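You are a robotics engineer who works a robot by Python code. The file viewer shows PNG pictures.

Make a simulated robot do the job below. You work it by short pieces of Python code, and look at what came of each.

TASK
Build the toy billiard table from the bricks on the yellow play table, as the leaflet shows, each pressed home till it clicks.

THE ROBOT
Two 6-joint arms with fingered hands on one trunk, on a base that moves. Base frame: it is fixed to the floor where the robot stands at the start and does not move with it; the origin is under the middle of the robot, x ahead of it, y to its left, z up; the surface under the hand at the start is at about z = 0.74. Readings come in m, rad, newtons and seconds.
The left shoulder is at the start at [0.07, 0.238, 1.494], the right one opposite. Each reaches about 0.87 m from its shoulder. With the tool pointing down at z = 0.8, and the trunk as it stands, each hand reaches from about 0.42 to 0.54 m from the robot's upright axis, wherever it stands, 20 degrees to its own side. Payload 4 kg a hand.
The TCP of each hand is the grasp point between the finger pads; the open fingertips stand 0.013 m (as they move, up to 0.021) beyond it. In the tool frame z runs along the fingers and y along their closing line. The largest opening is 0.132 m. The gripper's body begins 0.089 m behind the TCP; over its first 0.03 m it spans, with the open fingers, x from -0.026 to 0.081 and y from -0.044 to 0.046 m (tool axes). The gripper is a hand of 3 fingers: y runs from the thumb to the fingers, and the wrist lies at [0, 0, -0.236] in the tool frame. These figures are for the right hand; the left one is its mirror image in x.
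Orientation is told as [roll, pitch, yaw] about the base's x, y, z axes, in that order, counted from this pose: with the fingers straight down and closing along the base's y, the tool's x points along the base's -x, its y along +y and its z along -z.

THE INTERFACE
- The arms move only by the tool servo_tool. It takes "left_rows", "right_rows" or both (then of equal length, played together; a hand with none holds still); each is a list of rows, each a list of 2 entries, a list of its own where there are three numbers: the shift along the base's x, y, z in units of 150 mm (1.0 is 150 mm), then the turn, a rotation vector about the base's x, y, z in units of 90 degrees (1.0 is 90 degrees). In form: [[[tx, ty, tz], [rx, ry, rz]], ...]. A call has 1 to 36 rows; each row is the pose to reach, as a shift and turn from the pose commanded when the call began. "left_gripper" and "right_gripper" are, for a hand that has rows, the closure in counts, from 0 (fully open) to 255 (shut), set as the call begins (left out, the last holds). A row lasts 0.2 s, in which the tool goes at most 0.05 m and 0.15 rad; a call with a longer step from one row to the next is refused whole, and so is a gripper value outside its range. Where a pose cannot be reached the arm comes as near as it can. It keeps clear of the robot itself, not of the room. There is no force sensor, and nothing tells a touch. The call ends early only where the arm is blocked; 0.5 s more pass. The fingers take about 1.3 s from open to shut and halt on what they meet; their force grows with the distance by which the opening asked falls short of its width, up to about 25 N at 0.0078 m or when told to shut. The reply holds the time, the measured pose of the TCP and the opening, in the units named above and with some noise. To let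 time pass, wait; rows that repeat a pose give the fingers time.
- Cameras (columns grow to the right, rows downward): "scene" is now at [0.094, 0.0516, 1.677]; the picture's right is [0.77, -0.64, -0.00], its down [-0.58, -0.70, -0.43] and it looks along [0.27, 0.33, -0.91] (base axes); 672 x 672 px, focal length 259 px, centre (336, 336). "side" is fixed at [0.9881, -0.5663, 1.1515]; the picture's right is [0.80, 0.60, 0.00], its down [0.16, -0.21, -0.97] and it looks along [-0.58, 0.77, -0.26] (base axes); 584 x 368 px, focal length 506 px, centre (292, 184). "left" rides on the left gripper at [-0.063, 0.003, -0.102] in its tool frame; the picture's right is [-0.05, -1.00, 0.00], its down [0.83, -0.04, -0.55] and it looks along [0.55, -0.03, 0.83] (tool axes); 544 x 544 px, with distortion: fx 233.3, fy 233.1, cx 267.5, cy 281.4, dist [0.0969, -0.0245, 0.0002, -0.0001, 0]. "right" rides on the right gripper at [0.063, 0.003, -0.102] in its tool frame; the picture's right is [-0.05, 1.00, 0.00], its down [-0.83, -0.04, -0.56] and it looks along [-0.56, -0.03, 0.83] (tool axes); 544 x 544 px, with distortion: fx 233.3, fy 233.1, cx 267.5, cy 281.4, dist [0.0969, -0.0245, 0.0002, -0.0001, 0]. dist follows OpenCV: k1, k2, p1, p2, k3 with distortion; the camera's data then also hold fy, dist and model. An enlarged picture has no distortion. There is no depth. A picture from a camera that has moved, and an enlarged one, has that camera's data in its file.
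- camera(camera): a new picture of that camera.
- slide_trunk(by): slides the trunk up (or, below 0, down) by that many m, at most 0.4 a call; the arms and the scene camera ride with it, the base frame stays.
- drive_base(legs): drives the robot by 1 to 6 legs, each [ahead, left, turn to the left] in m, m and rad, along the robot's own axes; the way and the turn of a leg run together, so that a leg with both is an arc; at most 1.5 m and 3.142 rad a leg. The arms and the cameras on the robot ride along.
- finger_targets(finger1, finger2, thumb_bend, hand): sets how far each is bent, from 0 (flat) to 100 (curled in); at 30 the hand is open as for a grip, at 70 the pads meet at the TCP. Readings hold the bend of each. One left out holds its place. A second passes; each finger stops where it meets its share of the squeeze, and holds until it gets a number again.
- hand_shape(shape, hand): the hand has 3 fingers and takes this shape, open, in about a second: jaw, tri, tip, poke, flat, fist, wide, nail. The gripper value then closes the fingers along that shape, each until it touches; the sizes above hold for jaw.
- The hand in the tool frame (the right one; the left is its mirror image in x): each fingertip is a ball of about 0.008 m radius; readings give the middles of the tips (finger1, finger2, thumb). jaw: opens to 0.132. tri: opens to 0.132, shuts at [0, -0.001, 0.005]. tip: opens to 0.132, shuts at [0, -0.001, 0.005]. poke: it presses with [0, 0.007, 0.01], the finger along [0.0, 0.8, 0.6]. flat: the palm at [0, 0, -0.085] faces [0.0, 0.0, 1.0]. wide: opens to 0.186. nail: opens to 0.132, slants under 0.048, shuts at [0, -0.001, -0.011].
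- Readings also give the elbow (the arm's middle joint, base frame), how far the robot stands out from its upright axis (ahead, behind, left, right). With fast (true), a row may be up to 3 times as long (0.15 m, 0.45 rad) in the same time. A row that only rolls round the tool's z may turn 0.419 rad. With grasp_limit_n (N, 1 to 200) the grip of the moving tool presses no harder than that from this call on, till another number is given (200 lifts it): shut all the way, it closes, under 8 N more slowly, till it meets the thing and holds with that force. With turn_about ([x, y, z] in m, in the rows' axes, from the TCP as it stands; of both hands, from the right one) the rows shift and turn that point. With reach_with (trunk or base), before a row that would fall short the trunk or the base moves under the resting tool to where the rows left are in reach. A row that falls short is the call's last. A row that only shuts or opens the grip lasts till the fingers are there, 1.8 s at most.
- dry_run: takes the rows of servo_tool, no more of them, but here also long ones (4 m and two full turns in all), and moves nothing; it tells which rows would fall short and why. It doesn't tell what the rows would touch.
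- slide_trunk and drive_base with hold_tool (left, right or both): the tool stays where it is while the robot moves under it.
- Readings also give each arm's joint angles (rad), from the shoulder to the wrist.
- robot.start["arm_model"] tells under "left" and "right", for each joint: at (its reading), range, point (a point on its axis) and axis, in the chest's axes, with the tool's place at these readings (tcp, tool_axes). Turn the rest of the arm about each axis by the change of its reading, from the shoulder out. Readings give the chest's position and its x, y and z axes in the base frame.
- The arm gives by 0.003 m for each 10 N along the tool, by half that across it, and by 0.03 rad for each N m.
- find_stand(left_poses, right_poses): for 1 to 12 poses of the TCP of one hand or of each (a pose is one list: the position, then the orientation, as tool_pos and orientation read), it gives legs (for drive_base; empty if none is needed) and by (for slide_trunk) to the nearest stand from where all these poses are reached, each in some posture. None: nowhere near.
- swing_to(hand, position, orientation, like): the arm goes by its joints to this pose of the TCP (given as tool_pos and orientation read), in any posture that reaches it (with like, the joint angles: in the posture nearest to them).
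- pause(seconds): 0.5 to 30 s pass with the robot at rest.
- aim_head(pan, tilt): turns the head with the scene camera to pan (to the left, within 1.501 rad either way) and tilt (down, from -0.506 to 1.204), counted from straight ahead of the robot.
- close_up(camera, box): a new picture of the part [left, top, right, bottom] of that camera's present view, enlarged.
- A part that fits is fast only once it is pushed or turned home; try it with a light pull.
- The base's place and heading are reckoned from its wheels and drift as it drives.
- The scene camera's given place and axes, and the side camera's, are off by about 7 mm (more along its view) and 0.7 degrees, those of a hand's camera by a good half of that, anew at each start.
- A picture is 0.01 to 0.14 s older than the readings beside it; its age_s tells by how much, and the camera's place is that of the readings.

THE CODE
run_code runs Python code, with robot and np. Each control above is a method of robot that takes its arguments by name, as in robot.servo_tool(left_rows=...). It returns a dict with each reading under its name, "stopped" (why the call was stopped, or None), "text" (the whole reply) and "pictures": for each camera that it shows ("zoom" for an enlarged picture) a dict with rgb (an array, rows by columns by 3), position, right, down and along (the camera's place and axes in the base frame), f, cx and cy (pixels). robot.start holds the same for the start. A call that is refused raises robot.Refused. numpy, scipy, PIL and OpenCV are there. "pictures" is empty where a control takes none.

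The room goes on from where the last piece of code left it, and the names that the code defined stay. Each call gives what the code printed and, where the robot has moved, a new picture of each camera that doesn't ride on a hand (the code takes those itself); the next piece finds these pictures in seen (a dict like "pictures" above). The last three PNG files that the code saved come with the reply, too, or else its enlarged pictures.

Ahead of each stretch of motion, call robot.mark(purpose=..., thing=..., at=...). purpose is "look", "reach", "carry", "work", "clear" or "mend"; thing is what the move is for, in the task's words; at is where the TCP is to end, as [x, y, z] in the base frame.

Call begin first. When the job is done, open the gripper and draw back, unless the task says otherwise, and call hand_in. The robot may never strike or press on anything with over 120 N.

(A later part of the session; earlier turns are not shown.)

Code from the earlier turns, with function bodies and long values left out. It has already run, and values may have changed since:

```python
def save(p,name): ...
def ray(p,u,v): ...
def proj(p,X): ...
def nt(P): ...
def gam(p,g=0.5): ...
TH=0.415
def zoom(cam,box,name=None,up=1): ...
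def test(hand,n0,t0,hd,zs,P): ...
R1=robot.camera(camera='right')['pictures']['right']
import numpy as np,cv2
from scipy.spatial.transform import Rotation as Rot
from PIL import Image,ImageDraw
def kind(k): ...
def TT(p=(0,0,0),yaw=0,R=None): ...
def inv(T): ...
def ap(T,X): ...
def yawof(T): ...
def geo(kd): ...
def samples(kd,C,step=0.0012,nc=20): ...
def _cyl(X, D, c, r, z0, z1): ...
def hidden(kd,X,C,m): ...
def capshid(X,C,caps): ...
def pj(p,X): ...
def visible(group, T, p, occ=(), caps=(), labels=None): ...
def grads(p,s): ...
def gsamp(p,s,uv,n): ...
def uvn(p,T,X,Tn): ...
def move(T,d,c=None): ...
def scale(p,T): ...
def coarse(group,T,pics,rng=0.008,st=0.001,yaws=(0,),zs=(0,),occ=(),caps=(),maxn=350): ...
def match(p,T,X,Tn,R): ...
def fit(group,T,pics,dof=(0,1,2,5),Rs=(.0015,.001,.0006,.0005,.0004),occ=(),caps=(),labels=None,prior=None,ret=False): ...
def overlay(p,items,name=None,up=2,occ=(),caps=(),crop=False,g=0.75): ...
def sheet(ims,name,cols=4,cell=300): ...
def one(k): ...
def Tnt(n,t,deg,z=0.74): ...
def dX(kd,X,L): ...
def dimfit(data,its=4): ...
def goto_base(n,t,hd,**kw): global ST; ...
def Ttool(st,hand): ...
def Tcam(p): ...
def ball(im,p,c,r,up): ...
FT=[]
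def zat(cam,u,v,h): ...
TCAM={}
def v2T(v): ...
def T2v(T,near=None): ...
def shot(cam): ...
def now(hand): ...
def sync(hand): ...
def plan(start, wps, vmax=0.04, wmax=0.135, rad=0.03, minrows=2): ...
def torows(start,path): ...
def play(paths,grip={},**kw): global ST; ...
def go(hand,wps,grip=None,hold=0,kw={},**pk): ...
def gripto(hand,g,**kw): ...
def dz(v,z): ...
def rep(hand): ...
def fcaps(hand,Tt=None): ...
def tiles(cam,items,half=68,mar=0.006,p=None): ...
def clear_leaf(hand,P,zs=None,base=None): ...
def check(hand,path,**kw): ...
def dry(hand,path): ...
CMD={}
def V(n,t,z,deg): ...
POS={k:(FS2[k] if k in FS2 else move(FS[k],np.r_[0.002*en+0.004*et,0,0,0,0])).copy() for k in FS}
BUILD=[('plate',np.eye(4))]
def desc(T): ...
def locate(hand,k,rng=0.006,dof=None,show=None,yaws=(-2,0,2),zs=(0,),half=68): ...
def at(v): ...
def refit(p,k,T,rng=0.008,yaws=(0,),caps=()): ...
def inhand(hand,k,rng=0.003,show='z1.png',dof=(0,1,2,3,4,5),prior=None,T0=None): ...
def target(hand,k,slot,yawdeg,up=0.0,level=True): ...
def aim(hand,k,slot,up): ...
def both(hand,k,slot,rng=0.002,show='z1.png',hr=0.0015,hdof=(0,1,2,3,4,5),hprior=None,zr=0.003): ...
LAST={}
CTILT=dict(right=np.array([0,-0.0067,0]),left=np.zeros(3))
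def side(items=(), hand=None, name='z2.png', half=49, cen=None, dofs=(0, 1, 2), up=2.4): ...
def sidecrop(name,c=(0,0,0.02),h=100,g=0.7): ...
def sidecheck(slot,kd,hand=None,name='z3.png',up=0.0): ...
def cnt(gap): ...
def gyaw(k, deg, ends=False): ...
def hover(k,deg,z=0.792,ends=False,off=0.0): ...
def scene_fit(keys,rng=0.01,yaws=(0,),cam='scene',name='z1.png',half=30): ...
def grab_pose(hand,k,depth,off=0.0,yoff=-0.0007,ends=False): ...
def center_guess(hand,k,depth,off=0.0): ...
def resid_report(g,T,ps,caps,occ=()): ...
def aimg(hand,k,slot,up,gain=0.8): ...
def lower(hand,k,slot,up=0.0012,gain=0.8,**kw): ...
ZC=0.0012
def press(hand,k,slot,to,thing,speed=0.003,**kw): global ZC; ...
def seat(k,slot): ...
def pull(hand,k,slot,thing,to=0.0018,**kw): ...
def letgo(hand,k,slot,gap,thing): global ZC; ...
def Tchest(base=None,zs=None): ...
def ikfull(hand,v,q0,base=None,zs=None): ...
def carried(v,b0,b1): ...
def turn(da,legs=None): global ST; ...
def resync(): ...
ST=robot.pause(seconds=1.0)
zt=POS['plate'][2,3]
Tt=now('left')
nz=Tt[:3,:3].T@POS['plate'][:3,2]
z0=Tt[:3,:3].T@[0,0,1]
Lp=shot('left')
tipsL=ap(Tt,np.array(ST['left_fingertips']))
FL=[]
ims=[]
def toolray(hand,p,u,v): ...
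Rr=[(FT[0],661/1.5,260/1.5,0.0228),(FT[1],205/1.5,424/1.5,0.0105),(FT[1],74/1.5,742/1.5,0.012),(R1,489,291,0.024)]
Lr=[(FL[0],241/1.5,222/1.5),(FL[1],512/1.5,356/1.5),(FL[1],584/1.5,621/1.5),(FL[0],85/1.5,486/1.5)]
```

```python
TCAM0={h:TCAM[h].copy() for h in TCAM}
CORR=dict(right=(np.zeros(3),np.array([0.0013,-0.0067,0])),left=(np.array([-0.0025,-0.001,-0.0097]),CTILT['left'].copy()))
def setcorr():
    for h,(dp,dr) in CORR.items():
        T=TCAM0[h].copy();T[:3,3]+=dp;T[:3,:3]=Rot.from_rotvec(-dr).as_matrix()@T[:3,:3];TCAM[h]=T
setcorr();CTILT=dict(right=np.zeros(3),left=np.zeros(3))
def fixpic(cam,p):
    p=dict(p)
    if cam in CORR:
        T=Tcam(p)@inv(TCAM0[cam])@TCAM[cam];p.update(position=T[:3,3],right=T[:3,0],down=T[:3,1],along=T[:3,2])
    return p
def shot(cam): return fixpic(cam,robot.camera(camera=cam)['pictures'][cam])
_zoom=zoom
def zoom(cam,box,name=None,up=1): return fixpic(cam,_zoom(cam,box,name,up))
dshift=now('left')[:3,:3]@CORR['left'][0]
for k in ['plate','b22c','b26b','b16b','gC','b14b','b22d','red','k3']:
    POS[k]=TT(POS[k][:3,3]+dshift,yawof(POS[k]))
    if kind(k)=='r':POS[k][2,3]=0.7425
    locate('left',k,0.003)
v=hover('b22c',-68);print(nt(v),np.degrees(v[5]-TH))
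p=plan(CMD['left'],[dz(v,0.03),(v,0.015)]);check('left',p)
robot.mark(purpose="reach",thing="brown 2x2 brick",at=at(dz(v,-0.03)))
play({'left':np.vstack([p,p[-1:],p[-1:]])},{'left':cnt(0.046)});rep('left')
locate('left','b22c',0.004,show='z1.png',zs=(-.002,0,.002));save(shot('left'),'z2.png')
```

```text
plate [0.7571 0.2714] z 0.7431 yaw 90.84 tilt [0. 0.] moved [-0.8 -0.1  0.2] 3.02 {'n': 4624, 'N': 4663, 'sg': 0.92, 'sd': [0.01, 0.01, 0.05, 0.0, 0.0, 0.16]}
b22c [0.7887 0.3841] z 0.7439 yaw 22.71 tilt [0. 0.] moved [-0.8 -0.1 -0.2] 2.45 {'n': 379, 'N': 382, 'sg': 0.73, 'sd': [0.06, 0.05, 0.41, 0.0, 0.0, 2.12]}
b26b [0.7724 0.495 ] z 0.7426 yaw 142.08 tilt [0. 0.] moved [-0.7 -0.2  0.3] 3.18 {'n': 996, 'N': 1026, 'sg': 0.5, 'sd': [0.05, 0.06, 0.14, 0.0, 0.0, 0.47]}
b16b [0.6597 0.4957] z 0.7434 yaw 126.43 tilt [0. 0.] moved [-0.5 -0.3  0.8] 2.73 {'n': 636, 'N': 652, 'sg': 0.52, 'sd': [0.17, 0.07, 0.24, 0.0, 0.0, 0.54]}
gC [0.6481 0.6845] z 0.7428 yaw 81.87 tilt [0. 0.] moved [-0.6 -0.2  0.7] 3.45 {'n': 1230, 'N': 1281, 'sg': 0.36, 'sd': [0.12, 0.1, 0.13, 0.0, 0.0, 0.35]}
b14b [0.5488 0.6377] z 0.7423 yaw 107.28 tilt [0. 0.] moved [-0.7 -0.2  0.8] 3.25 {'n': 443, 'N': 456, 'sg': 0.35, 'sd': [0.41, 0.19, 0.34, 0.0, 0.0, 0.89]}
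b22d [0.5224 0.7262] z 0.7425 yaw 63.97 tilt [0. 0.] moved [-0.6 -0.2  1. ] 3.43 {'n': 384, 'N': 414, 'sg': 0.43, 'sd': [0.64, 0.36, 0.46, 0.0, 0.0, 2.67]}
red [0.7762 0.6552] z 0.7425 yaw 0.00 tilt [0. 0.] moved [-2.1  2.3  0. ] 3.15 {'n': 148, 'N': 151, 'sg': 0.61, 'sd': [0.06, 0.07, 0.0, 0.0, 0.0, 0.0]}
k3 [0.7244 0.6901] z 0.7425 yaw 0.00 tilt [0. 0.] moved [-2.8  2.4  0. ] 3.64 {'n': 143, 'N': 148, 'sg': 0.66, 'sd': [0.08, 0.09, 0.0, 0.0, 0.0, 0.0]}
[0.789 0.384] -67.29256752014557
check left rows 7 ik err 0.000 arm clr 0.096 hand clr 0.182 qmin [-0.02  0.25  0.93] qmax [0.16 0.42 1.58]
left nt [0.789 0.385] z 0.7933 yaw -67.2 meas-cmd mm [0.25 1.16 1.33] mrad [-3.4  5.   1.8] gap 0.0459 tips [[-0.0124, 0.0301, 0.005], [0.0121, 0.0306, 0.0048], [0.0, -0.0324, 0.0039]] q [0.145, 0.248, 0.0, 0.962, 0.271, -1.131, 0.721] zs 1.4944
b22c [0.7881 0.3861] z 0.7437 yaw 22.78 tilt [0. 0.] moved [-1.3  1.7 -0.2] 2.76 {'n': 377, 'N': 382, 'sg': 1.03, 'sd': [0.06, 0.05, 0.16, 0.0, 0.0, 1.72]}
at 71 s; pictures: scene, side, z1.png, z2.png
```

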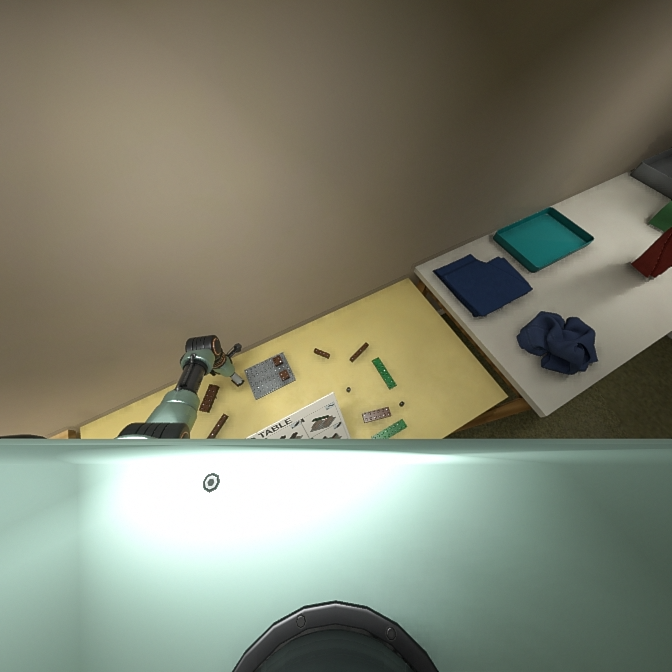

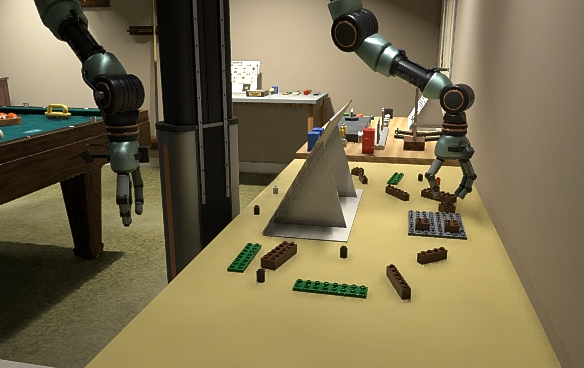

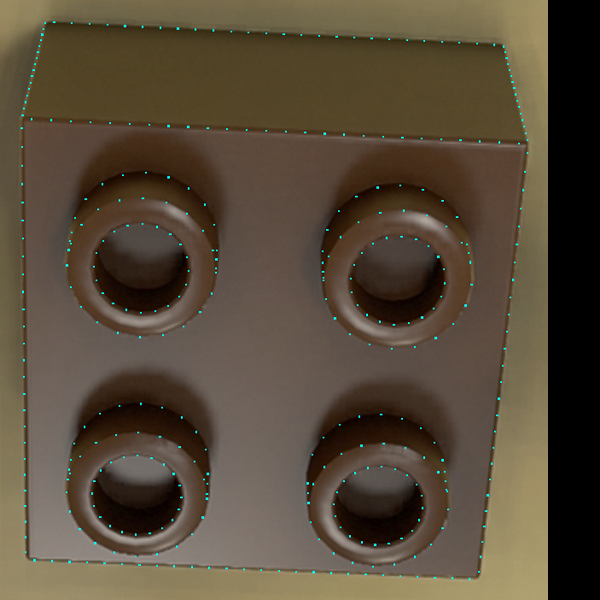

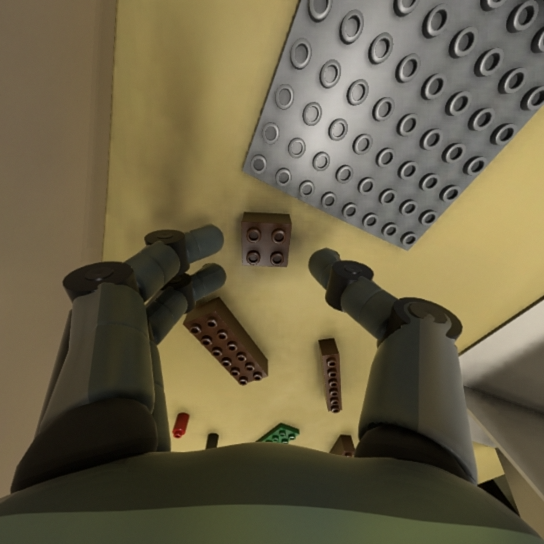

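```python
def grab(hand,k,thing,depth=0.0185,off=0.0,ends=False,grip=255,**kw):
    v=grab_pose(hand,k,depth,off,ends=ends);robot.mark(purpose="reach",thing=thing,at=at(v))
    go(hand,[(dz(v,0.016),0.012),(v,0.012)],rad=0.008);gripto(hand,grip,**kw);rep(hand)
    Tt=now(hand);P=ap(inv(Tt),POS[k][:3,3]);T0=TT(ap(Tt,[P[0]*.5+.5*(off if 0 else P[0]),0,depth-0.0015]),yawof(POS[k]))
    return inhand(hand,k,T0=T0,rng=0.003)
grab('left','b22c',"brown 2x2 brick")
c=CMD['left'].copy();v=target('left','b22c','legFL',-90,up=0.0075);print(v,nt(v))
p=plan(c,[(dz(c,0.04),0.025),dz(v,0.022),(v,0.01)],rad=0.02);check('left',p)
```

```text
left nt [0.788 0.386] z 0.7608 yaw -67.3 meas-cmd mm [-0.01  0.93 -0.06] mrad [-2.5  4.4  1.3] gap 0.0267 tips [[-0.0116, 0.0214, 0.0052], [0.0121, 0.0208, 0.0059], [0.0004, -0.0224, 0.0045]] q [0.232, 0.227, 0.0, 0.724, 0.265, -0.984, 0.672] zs 1.4944
in hand b22c pos mm [-0.96 -1.48 17.19] up in tool mrad [10.5  9.7] yaw 90.38 2.93 {'n': 348, 'N': 355, 'sg': 1.27, 'sd': [0.1, 0.09, 0.14, 3.43, 3.41, 2.44]} | world [0.7874 0.3849] z 0.7436 yaw 23.13 tilt [ 8.9 10.3]
[ 0.59358638  0.6116261   0.77424273  0.00966923  0.01047778 -1.14769777] [0.79  0.321]
check left rows 8 ik err 0.000 arm clr 0.096 hand clr 0.192 qmin [0.16 0.14 0.71] qmax [0.3  0.25 0.97]
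at 75 s; pictures: scene, side, z1.png
```

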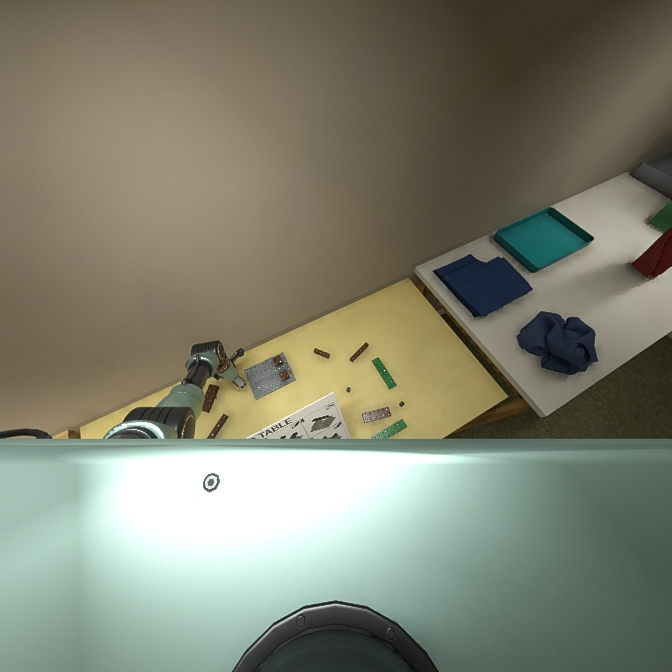

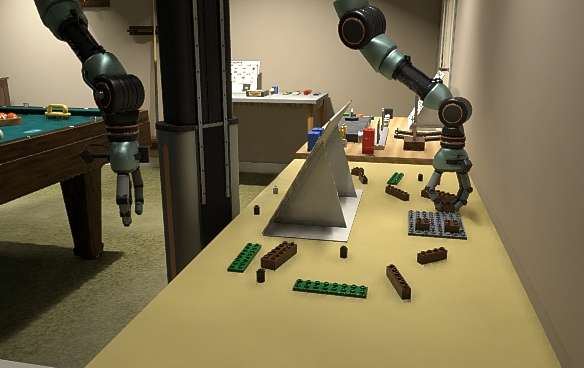

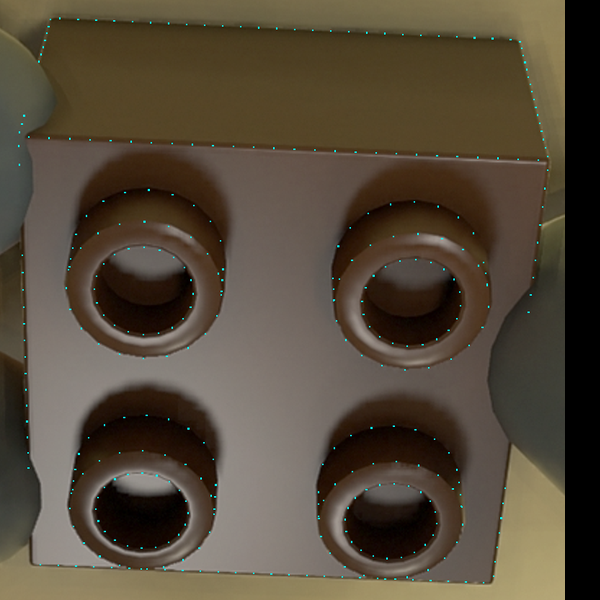

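```python
robot.mark(purpose="carry",thing="brown 2x2 brick",at=at(dz(v,-0.0075)))
play({'left':np.vstack([p,p[-1:],p[-1:]])})
E=both('left','b22c','legFL',rng=0.005)
resid_report(one('b22a'),LAST['Th'],LAST['ph'],LAST['caps'])
resid_report(one('plate'),LAST['Tb'],LAST['pb'],LAST['caps'],occ=[('b22',LAST['Th'])]+[(k_,LAST['Tb']@T_) for k_,T_ in BUILD[1:]])
```

```text
plate [0.7554 0.2723] z 0.7439 yaw 90.92 tilt [ 0.9 -0.1] moved [-1.92  0.19  0.77] 3610 3719 0.74 | held [-1.06 -1.08 16.54] slip [-0.1   0.4  -0.66] 335 347 1.13 [0.08, 0.09, 0.12, 2.63, 3.36, 2.3]
  >>> part in slot frame: xyz mm [-1.36 -1.59  8.02] yaw -0.11 tilt mrad [-7.9 -2.4]  tool meas-cmd [-0.42 -0.51  0.61  4.74  3.44  3.37]
pose [ 0.01 -0.01 -0.11  0.28 -0.33 -0.43] {'gap': 0.61, 'HB': 19.38, 'HP': 6.4, 'rs': 4.65, 'hs': 4.14, 'rh': 3.02, 'rr': 7.75} sd [0.03 0.08 7.   0.01 0.03 0.01 7.  ]
pose [-0.02  0.   -0.28 -0.23  1.01  0.  ] {'gap': 0.26, 'HB': 19.2, 'HP': 6.4, 'rs': 4.62, 'hs': 4.41, 'rh': 3.0, 'rr': 7.75} sd [0.03 7.   7.   0.   0.03 0.   7.  ]
at 77 s; pictures: scene, side, z1.png
```

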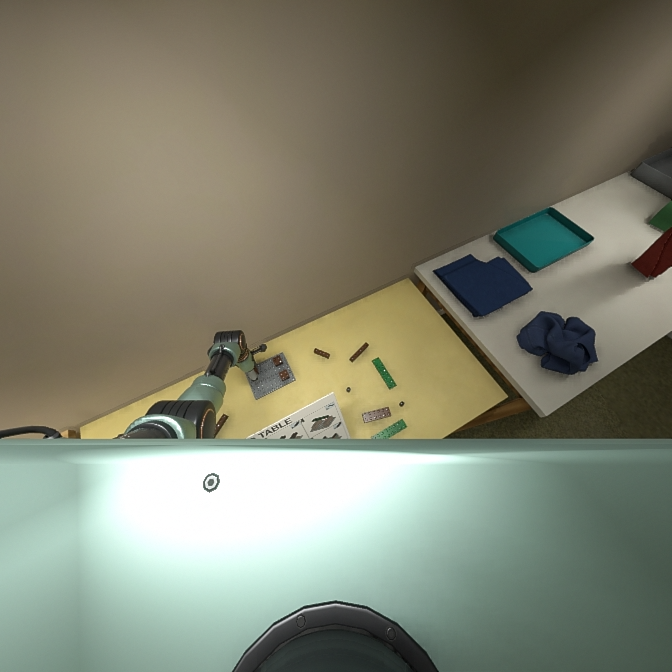

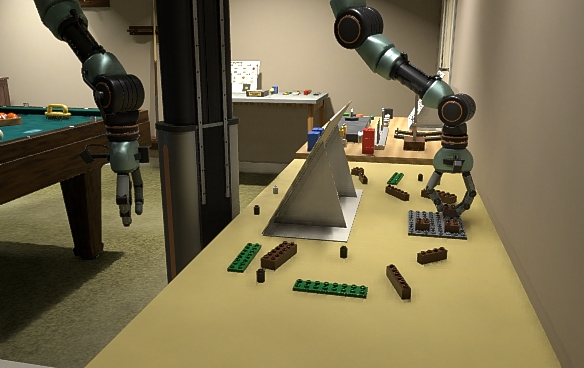

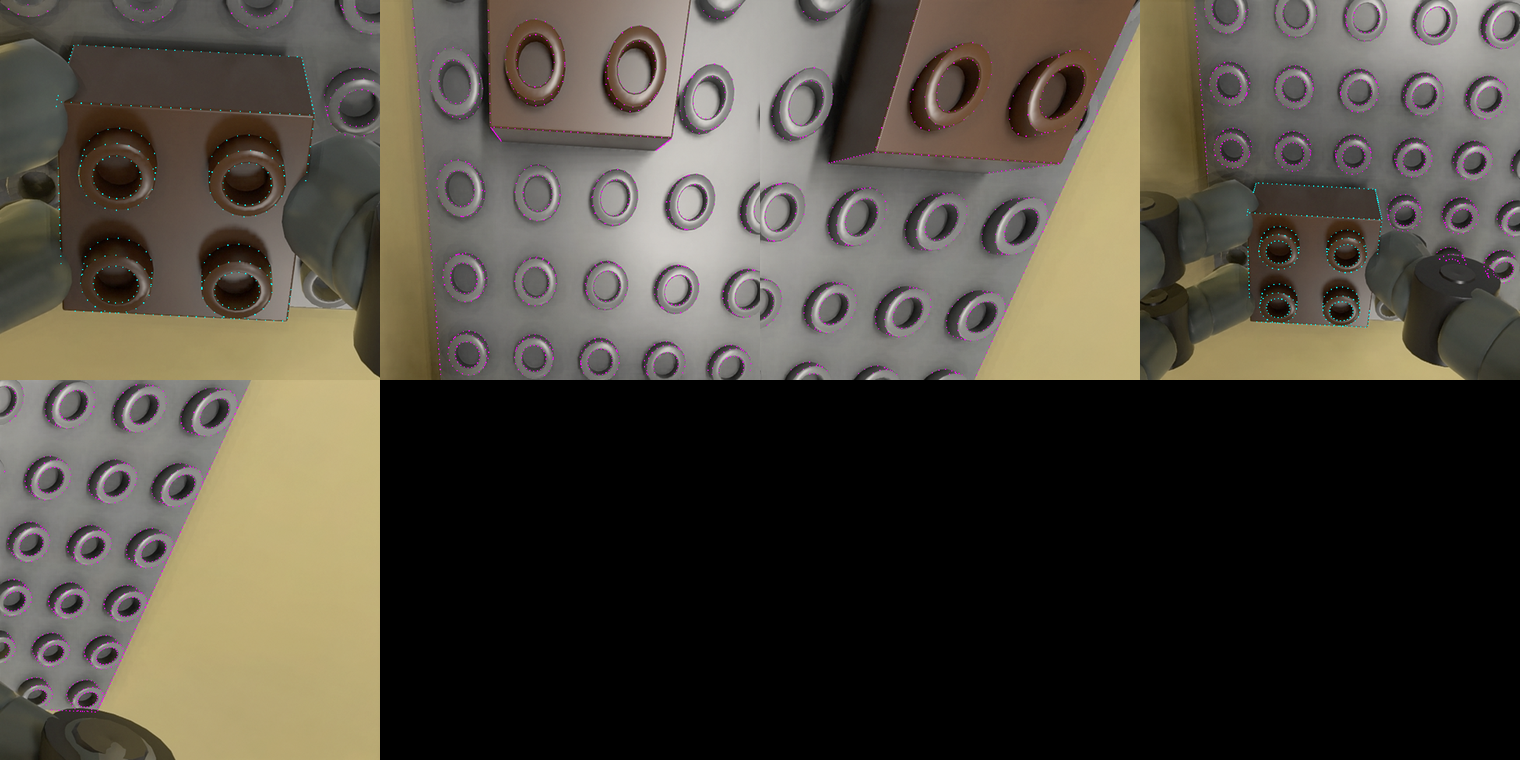

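```python
def laterr(k,E):
    a,b,h,st=geo(kind(k));yw=yawof(E);yw=0 if kind(k)=='r' else (yw+np.pi/4)%(np.pi/2)-np.pi/4
    return np.linalg.norm(E[:2,3])+abs(yw)*np.linalg.norm(st,axis=1).max()
def setin(hand,k,slot,thing,tol=0.0006,hz=0.0063,maxit=3,gain=0.85,to=0.0012,**kw):
    global ZC
    kw={**dict(rng=0.003),**kw};E=LAST['E']
    robot.mark(purpose="carry",thing=thing,at=at(aim(hand,k,slot,0)))
    for i in range(maxit):
        if laterr(k,E)<tol:break
        go(hand,[(aimg(hand,k,slot,hz,gain),0.003)],hold=2);E=both(hand,k,slot,**kw)
    if laterr(k,E)>max(tol,0.0009):print('not centred');return False
    v=aimg(hand,k,slot,to,gain);mid=dz(v,max(0.0055,E[2,3]-0.0005)-to)
    go(hand,[(mid,0.001),(v,0.0016)],hold=1,rad=0.0003);ZC=to;E=both(hand,k,slot,**kw)
    return E[2,3]<0.0036
if setin('left','b22c','legFL',"brown 2x2 brick"):
    E=press('left','b22c','legFL',-0.009,"brown 2x2 brick");E=seat('b22c','legFL')
    if E[2,3]<0.0002: E=pull('left','b22c','legFL',"brown 2x2 brick")
```

```text
plate [0.7556 0.2718] z 0.7439 yaw 90.96 tilt [1.6 1.4] moved [ 0.39 -0.38 -0.02] 3484 3596 0.73 | held [-1.03 -1.07 16.56] slip [0.02 0.01 0.03] 338 347 1.11 [0.08, 0.09, 0.12, 2.62, 3.31, 2.3]
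  >>> part in slot frame: xyz mm [-0.09 -0.5   6.64] yaw -0.10 tilt mrad [-8.6 -2.4]  tool meas-cmd [ 0.2  -0.74  0.86  1.99  9.04  2.53]
plate [0.7565 0.2727] z 0.7446 yaw 90.77 tilt [0.6 0.5] moved [0.44 1.19 0.68] 3365 3479 0.76 | held [-0.94 -1.1  16.33] slip [ 0.09 -0.03 -0.23] 335 348 1.22 [0.09, 0.09, 0.14, 2.86, 3.67, 2.48]
  >>> part in slot frame: xyz mm [ 0.09 -0.08  3.3 ] yaw -0.09 tilt mrad [-2.5  0.7]  tool meas-cmd [ 0.79  0.46  3.48  4.66  6.71 -1.5 ]
plate [0.7553 0.2726] z 0.7444 yaw 90.86 tilt [2.5 3.8] moved [-1.04 -0.63 -0.2 ] 3297 3429 0.73 | held [-0.85 -1.42 15.25] slip [ 0.09 -0.32 -1.08] 340 355 1.23 [0.09, 0.09, 0.14, 2.83, 3.77, 2.46]
  >>> part in slot frame: xyz mm [ 0.08 -0.05 -0.  ] yaw -0.02 tilt mrad [-0.9  2.5]  tool meas-cmd [-0.06 -0.07  8.89  6.54  3.66 -0.58]
  seat: z 0.10 mm tilt [0.1 0.2] 340 1.28
plate [0.7542 0.272 ] z 0.7460 yaw 90.86 tilt [  0.7 -15.6] moved [-0.72 -0.99  1.6 ] 3362 3480 0.78 | held [-0.74 -1.27 16.32] slip [0.11 0.15 1.07] 336 351 1.29 [0.09, 0.1, 0.14, 3.0, 3.94, 2.59]
  >>> part in slot frame: xyz mm [ 0.04 -0.06  0.01] yaw -0.04 tilt mrad [0.6 2.4]  tool meas-cmd [-0.77 -1.38  1.77  3.77  4.87 -0.43]
  seat: z 0.07 mm tilt [ 1.2 -0.4] 335 1.35
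at 82 s; pictures: scene, side, z1.png
```

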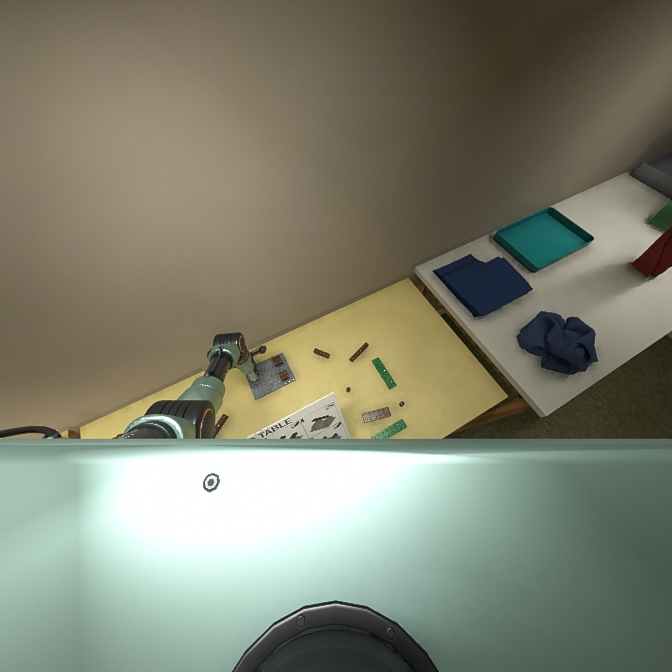

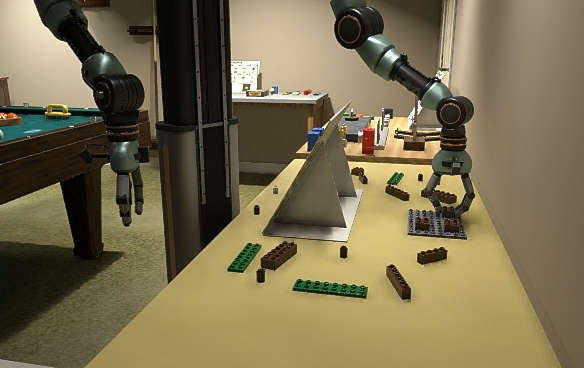

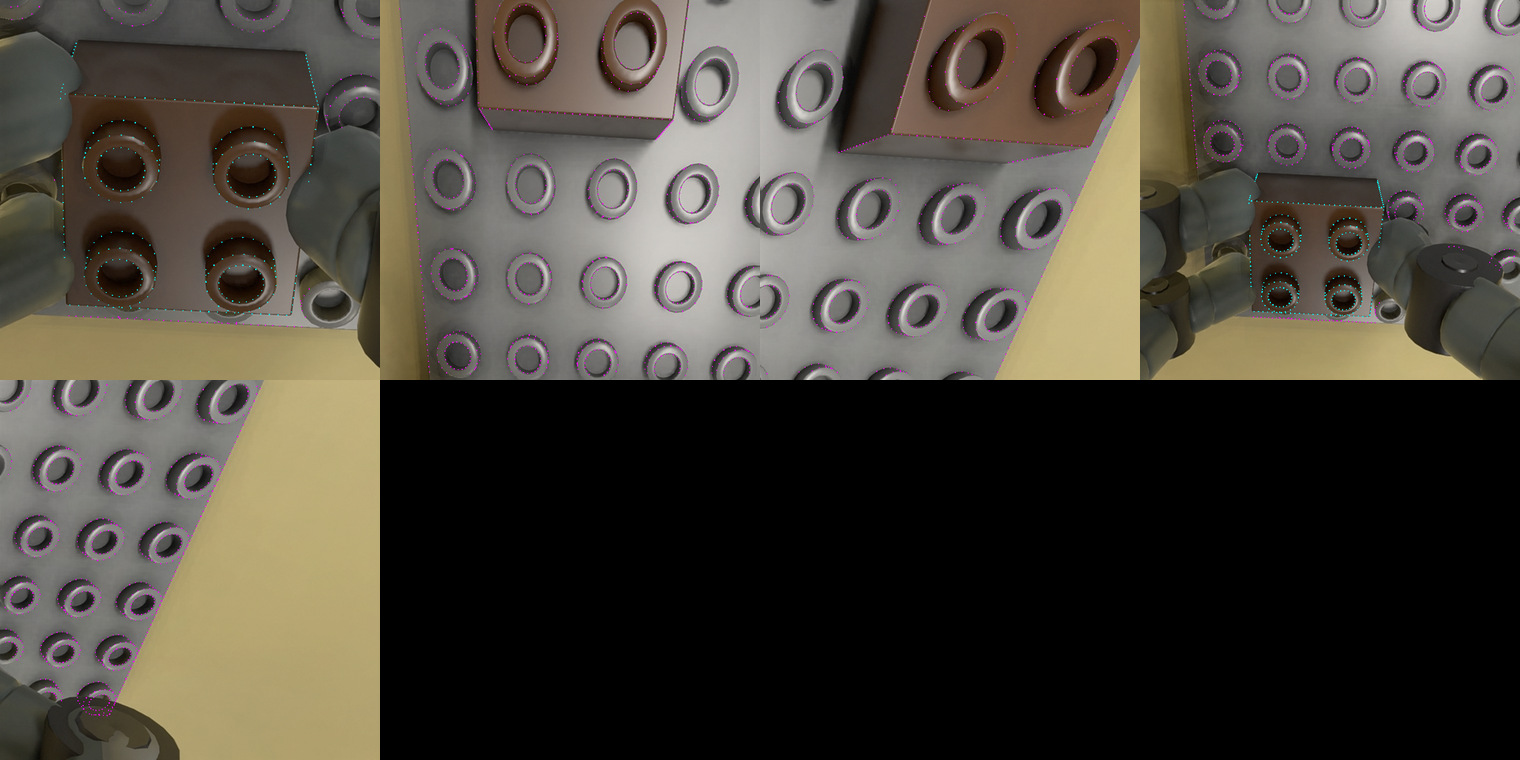

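```python
letgo('left','b22c','legFL',0.047,"brown 2x2 brick")
def flat(v): v=np.array(v);v[3:5]=0;return v
def reach(hand,k,thing,deg,via,gap=None,up=0.055,z=0.792,rad=0.06,rng=0.006,run=True,**hk):
    c=CMD[hand].copy();v=hover(k,deg,z,**hk)
    p=plan(c,([(dz(flat(c),up),0.025)] if up else [])+list(via)+[dz(v,0.03),(v,0.015)],rad=rad);check(hand,p)
    if not run:return p
    robot.mark(purpose="reach",thing=thing,at=at(dz(v,-0.03)))
    play({hand:np.vstack([p,p[-1:],p[-1:]])},{hand:None if gap is None else cnt(gap)});rep(hand)
    locate(hand,k,rng,show='z1.png',zs=(-.002,0,.002));save(shot(hand),'z2.png')
p=reach('left','b22d',"",-116,[V(0.68,0.62,0.83,-105)],run=False)
```

```text
check left rows 18 ik err 0.000 arm clr 0.085 hand clr 0.083 qmin [-0.93  0.14  0.74] qmax [0.28 0.83 1.37]
at 84 s; pictures: scene, side
```

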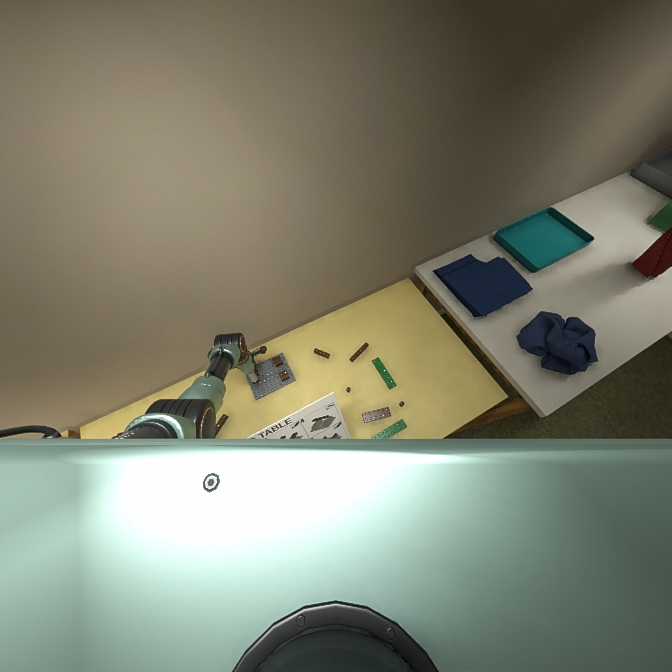

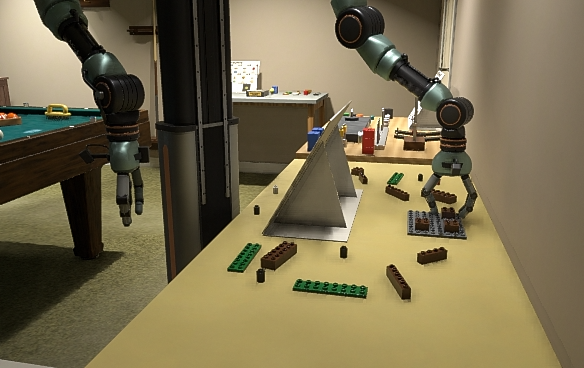

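```python
reach('left','b22d',"brown 2x2 brick",-116,[V(0.68,0.62,0.83,-105)])
```

```text
check left rows 18 ik err 0.000 arm clr 0.085 hand clr 0.083 qmin [-0.93  0.14  0.74] qmax [0.28 0.83 1.37]
left nt [0.522 0.726] z 0.7925 yaw -116.0 meas-cmd mm [ 0.26 -0.54  0.5 ] mrad [8.1 0.3 0.5] gap 0.0469 tips [[-0.0118, 0.032, 0.0051], [0.0121, 0.0325, 0.0049], [-0.0002, -0.0328, 0.0044]] q [-0.843, 0.723, 0.0, 1.185, 1.182, -0.489, -0.527] zs 1.4933
b22d [0.5222 0.727 ] z 0.7429 yaw 64.10 tilt [0. 0.] moved [-0.5  0.7  0.4] 3.16 {'n': 378, 'N': 381, 'sg': 1.0, 'sd': [0.02, 0.07, 0.15, 0.0, 0.0, 1.67]}
at 88 s; pictures: scene, side, z1.png, z2.png
```

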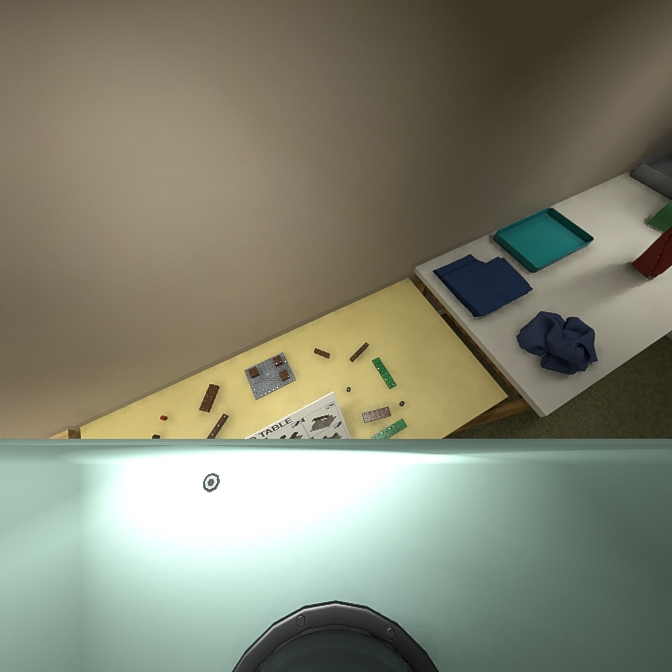

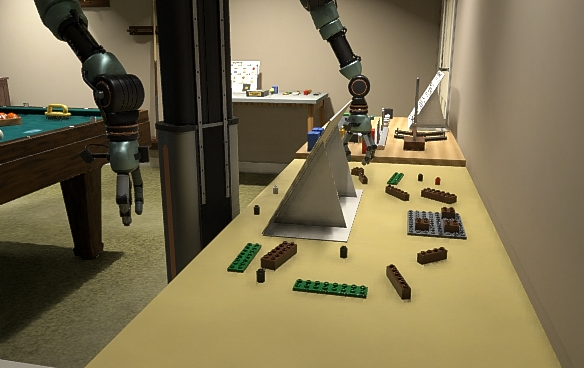

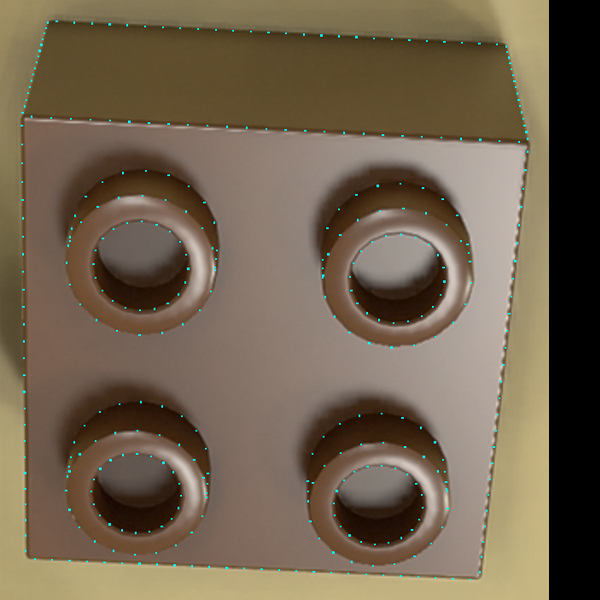

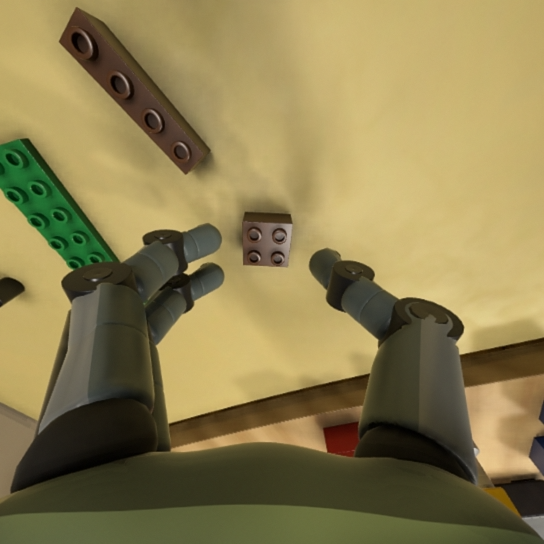

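```python
ZT=0.7436
def carry(hand,k,slot,thing,deg,via,up=0.05,pre=0.03,hz=0.0075,rad=0.06,run=True,**kw):
    POS['plate']=TT([*POS['plate'][:2,3],ZT],yawof(POS['plate']))
    c=CMD[hand].copy();v=target(hand,k,slot,deg,up=hz)
    p=plan(c,[(dz(c,up),0.025)]+list(via)+[dz(v,pre),(v,0.01)],rad=rad);check(hand,p)
    if not run:return p
    robot.mark(purpose="carry",thing=thing,at=at(dz(v,-hz)))
    play({hand:np.vstack([p,p[-1:],p[-1:]])})
    return both(hand,k,slot,**{**dict(rng=0.005),**kw})
grab('left','b22d',"brown 2x2 brick")
p=carry('left','b22d','legNL',"",-180,[V(0.69,0.62,0.82,-138)],pre=0.04,run=False)
```

```text
left nt [0.523 0.727] z 0.7623 yaw -116.1 meas-cmd mm [-0.27  0.05  1.39] mrad [ 8.4  1.4 -3.4] gap 0.0277 tips [[-0.012, 0.0194, 0.0056], [0.0119, 0.0212, 0.0056], [0.0004, -0.0229, 0.0047]] q [-0.702, 0.644, 0.0, 0.993, 1.239, -0.499, -0.721] zs 1.4933
in hand b22d pos mm [-0.21 -2.04 17.72] up in tool mrad [ 5.2 17.7] yaw 178.67 3.15 {'n': 343, 'N': 347, 'sg': 0.85, 'sd': [0.06, 0.08, 0.1, 1.93, 2.87, 1.75]} | world [0.5208 0.7281] z 0.7445 yaw 62.54 tilt [10.1 -0.7]
check left rows 19 ik err 0.000 arm clr 0.051 hand clr 0.086 qmin [-0.88  0.09  1.03] qmax [0.04 0.8  1.4 ]
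at 91 s; pictures: scene, side, z1.png
```

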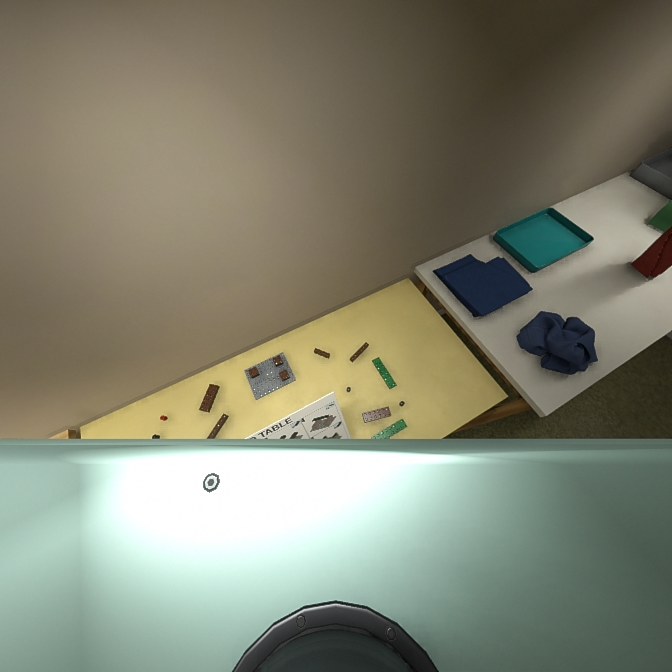

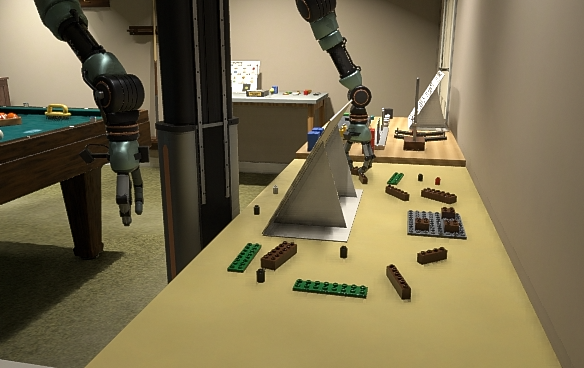

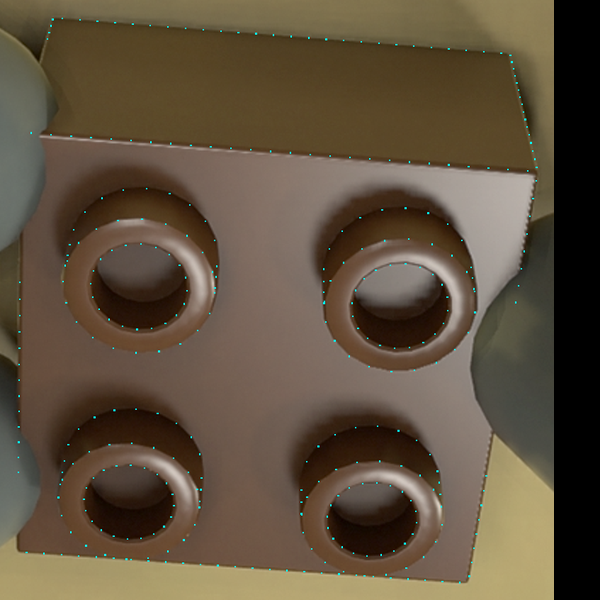

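```python
def place(hand,k,slot,thing,to=-0.009,dopull=True,**kw):
    if not setin(hand,k,slot,thing,**kw):print('NOT ENTERED');return False
    mk={a:b for a,b in kw.items() if a in('hdof','hprior','hr')}
    press(hand,k,slot,to,thing,**mk);E=seat(k,slot)
    if E[2,3]>0.0002 or np.linalg.norm(E[:2,2])*geo(kind(k))[0]>0.0002:print('NOT HOME');return False
    if dopull:E=pull(hand,k,slot,thing,**mk)
    return E[2,3]<0.00022
E=carry('left','b22d','legNL',"brown 2x2 brick",-180,[V(0.69,0.62,0.82,-138)],pre=0.04)
if laterr('b22d',E)<0.006: ok=place('left','b22d','legNL',"brown 2x2 brick");print(ok)
```

```text
check left rows 19 ik err 0.000 arm clr 0.051 hand clr 0.086 qmin [-0.88  0.09  1.03] qmax [0.04 0.8  1.4 ]
plate [0.753  0.2754] z 0.7430 yaw 90.91 tilt [ 0.5 -0.8] moved [-2.49  2.6  -0.65] 2369 2490 0.39 | held [-0.27 -1.84 17.59] slip [-0.07  0.2  -0.12] 321 343 0.71 [0.06, 0.06, 0.09, 2.33, 1.75, 1.52]
  >>> part in slot frame: xyz mm [-6.13 -1.62  9.17] yaw 0.04 tilt mrad [-4.   3.5]  tool meas-cmd [ 1.4  -2.14  0.95  2.46  4.96  0.91]
at 96 s; pictures: scene, side, z1.png
```

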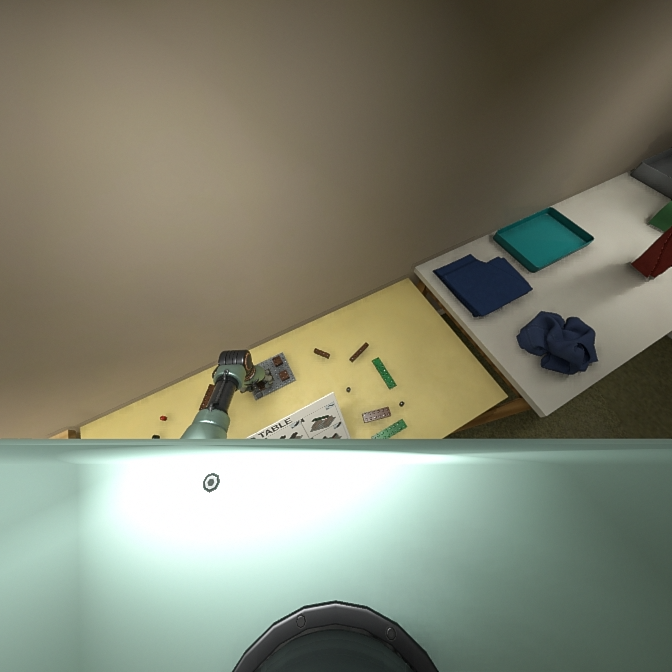

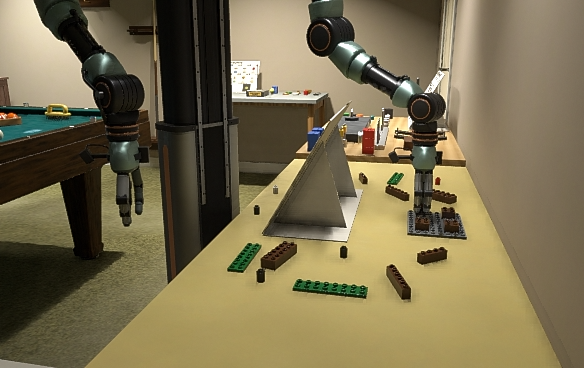

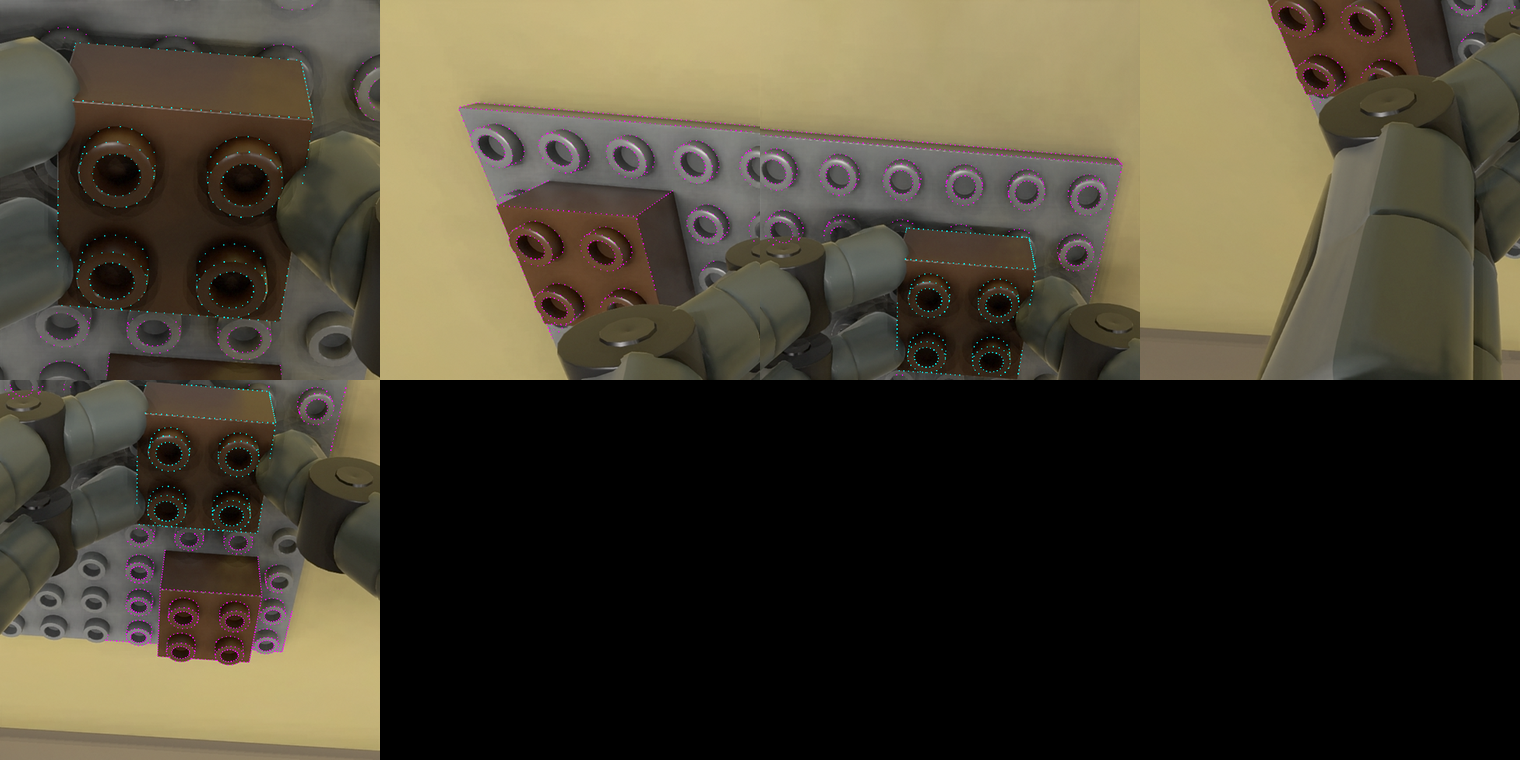

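```python
ok=place('left','b22d','legNL',"brown 2x2 brick",gain=0.95);print(ok)
```

```text
plate [0.7528 0.2757] z 0.7438 yaw 90.97 tilt [-0.9 -0.5] moved [-0.32  0.21  0.84] 2350 2460 0.39 | held [-0.3  -1.89 17.58] slip [-0.03 -0.05 -0.01] 328 343 0.68 [0.06, 0.06, 0.08, 2.31, 1.73, 1.45]
  >>> part in slot frame: xyz mm [1.33 0.14 5.9 ] yaw 0.05 tilt mrad [-6.   2.6]  tool meas-cmd [ 0.15 -0.7   1.31 -0.75  9.85  2.33]
plate [0.7538 0.2763] z 0.7443 yaw 91.09 tilt [-0.  -1.7] moved [0.65 0.95 0.47] 2420 2550 0.39 | held [-0.34 -1.9  17.53] slip [-0.03 -0.02 -0.05] 331 343 0.77 [0.06, 0.07, 0.09, 2.63, 1.92, 1.61]
  >>> part in slot frame: xyz mm [-0.14  0.34  6.95] yaw 0.06 tilt mrad [ 0.6 -1.9]  tool meas-cmd [ 0.62 -0.17  2.46 -0.46  7.18  5.38]
plate [0.7524 0.2751] z 0.7445 yaw 91.15 tilt [-0.4  0.6] moved [-0.83 -1.6   0.25] 2407 2520 0.38 | held [-0.4  -1.94 17.16] slip [-0.06 -0.03 -0.37] 325 343 0.67 [0.06, 0.06, 0.08, 2.37, 1.72, 1.47]
  >>> part in slot frame: xyz mm [-0.04  0.    3.06] yaw -0.07 tilt mrad [-3.6 -2.8]  tool meas-cmd [-0.15 -1.79  4.08  1.99  6.55  5.44]
plate [0.7526 0.2745] z 0.7442 yaw 91.10 tilt [-0.4 -1.4] moved [ 0.44 -0.56 -0.32] 2295 2401 0.41 | held [-0.62 -2.2  16.03] slip [-0.23 -0.27 -1.13] 325 344 0.76 [0.06, 0.07, 0.09, 2.8, 1.93, 1.71]
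  >>> part in slot frame: xyz mm [-0.01 -0.    0.02] yaw 0.05 tilt mrad [ 0.7 -3.5]  tool meas-cmd [ 0.6  -2.53  9.88 -0.28 11.23  4.44]
  seat: z 0.01 mm tilt [ 0.5 -3.7] 325 0.73
plate [0.7524 0.2756] z 0.7431 yaw 91.17 tilt [ 1.9 -1.6] moved [-0.59  1.   -1.09] 2318 2414 0.4 | held [-0.42 -2.14 17.35] slip [0.2  0.06 1.32] 330 342 0.75 [0.06, 0.06, 0.09, 2.64, 1.93, 1.64]
  >>> part in slot frame: xyz mm [-0.02  0.04  0.08] yaw 0.05 tilt mrad [ 0.7 -3.7]  tool meas-cmd [-0.14 -1.6  -0.54 -2.26  3.07  4.8 ]
  seat: z 0.02 mm tilt [-0.2 -3.3] 331 0.75
True
at 102 s; pictures: scene, side, z1.png
```

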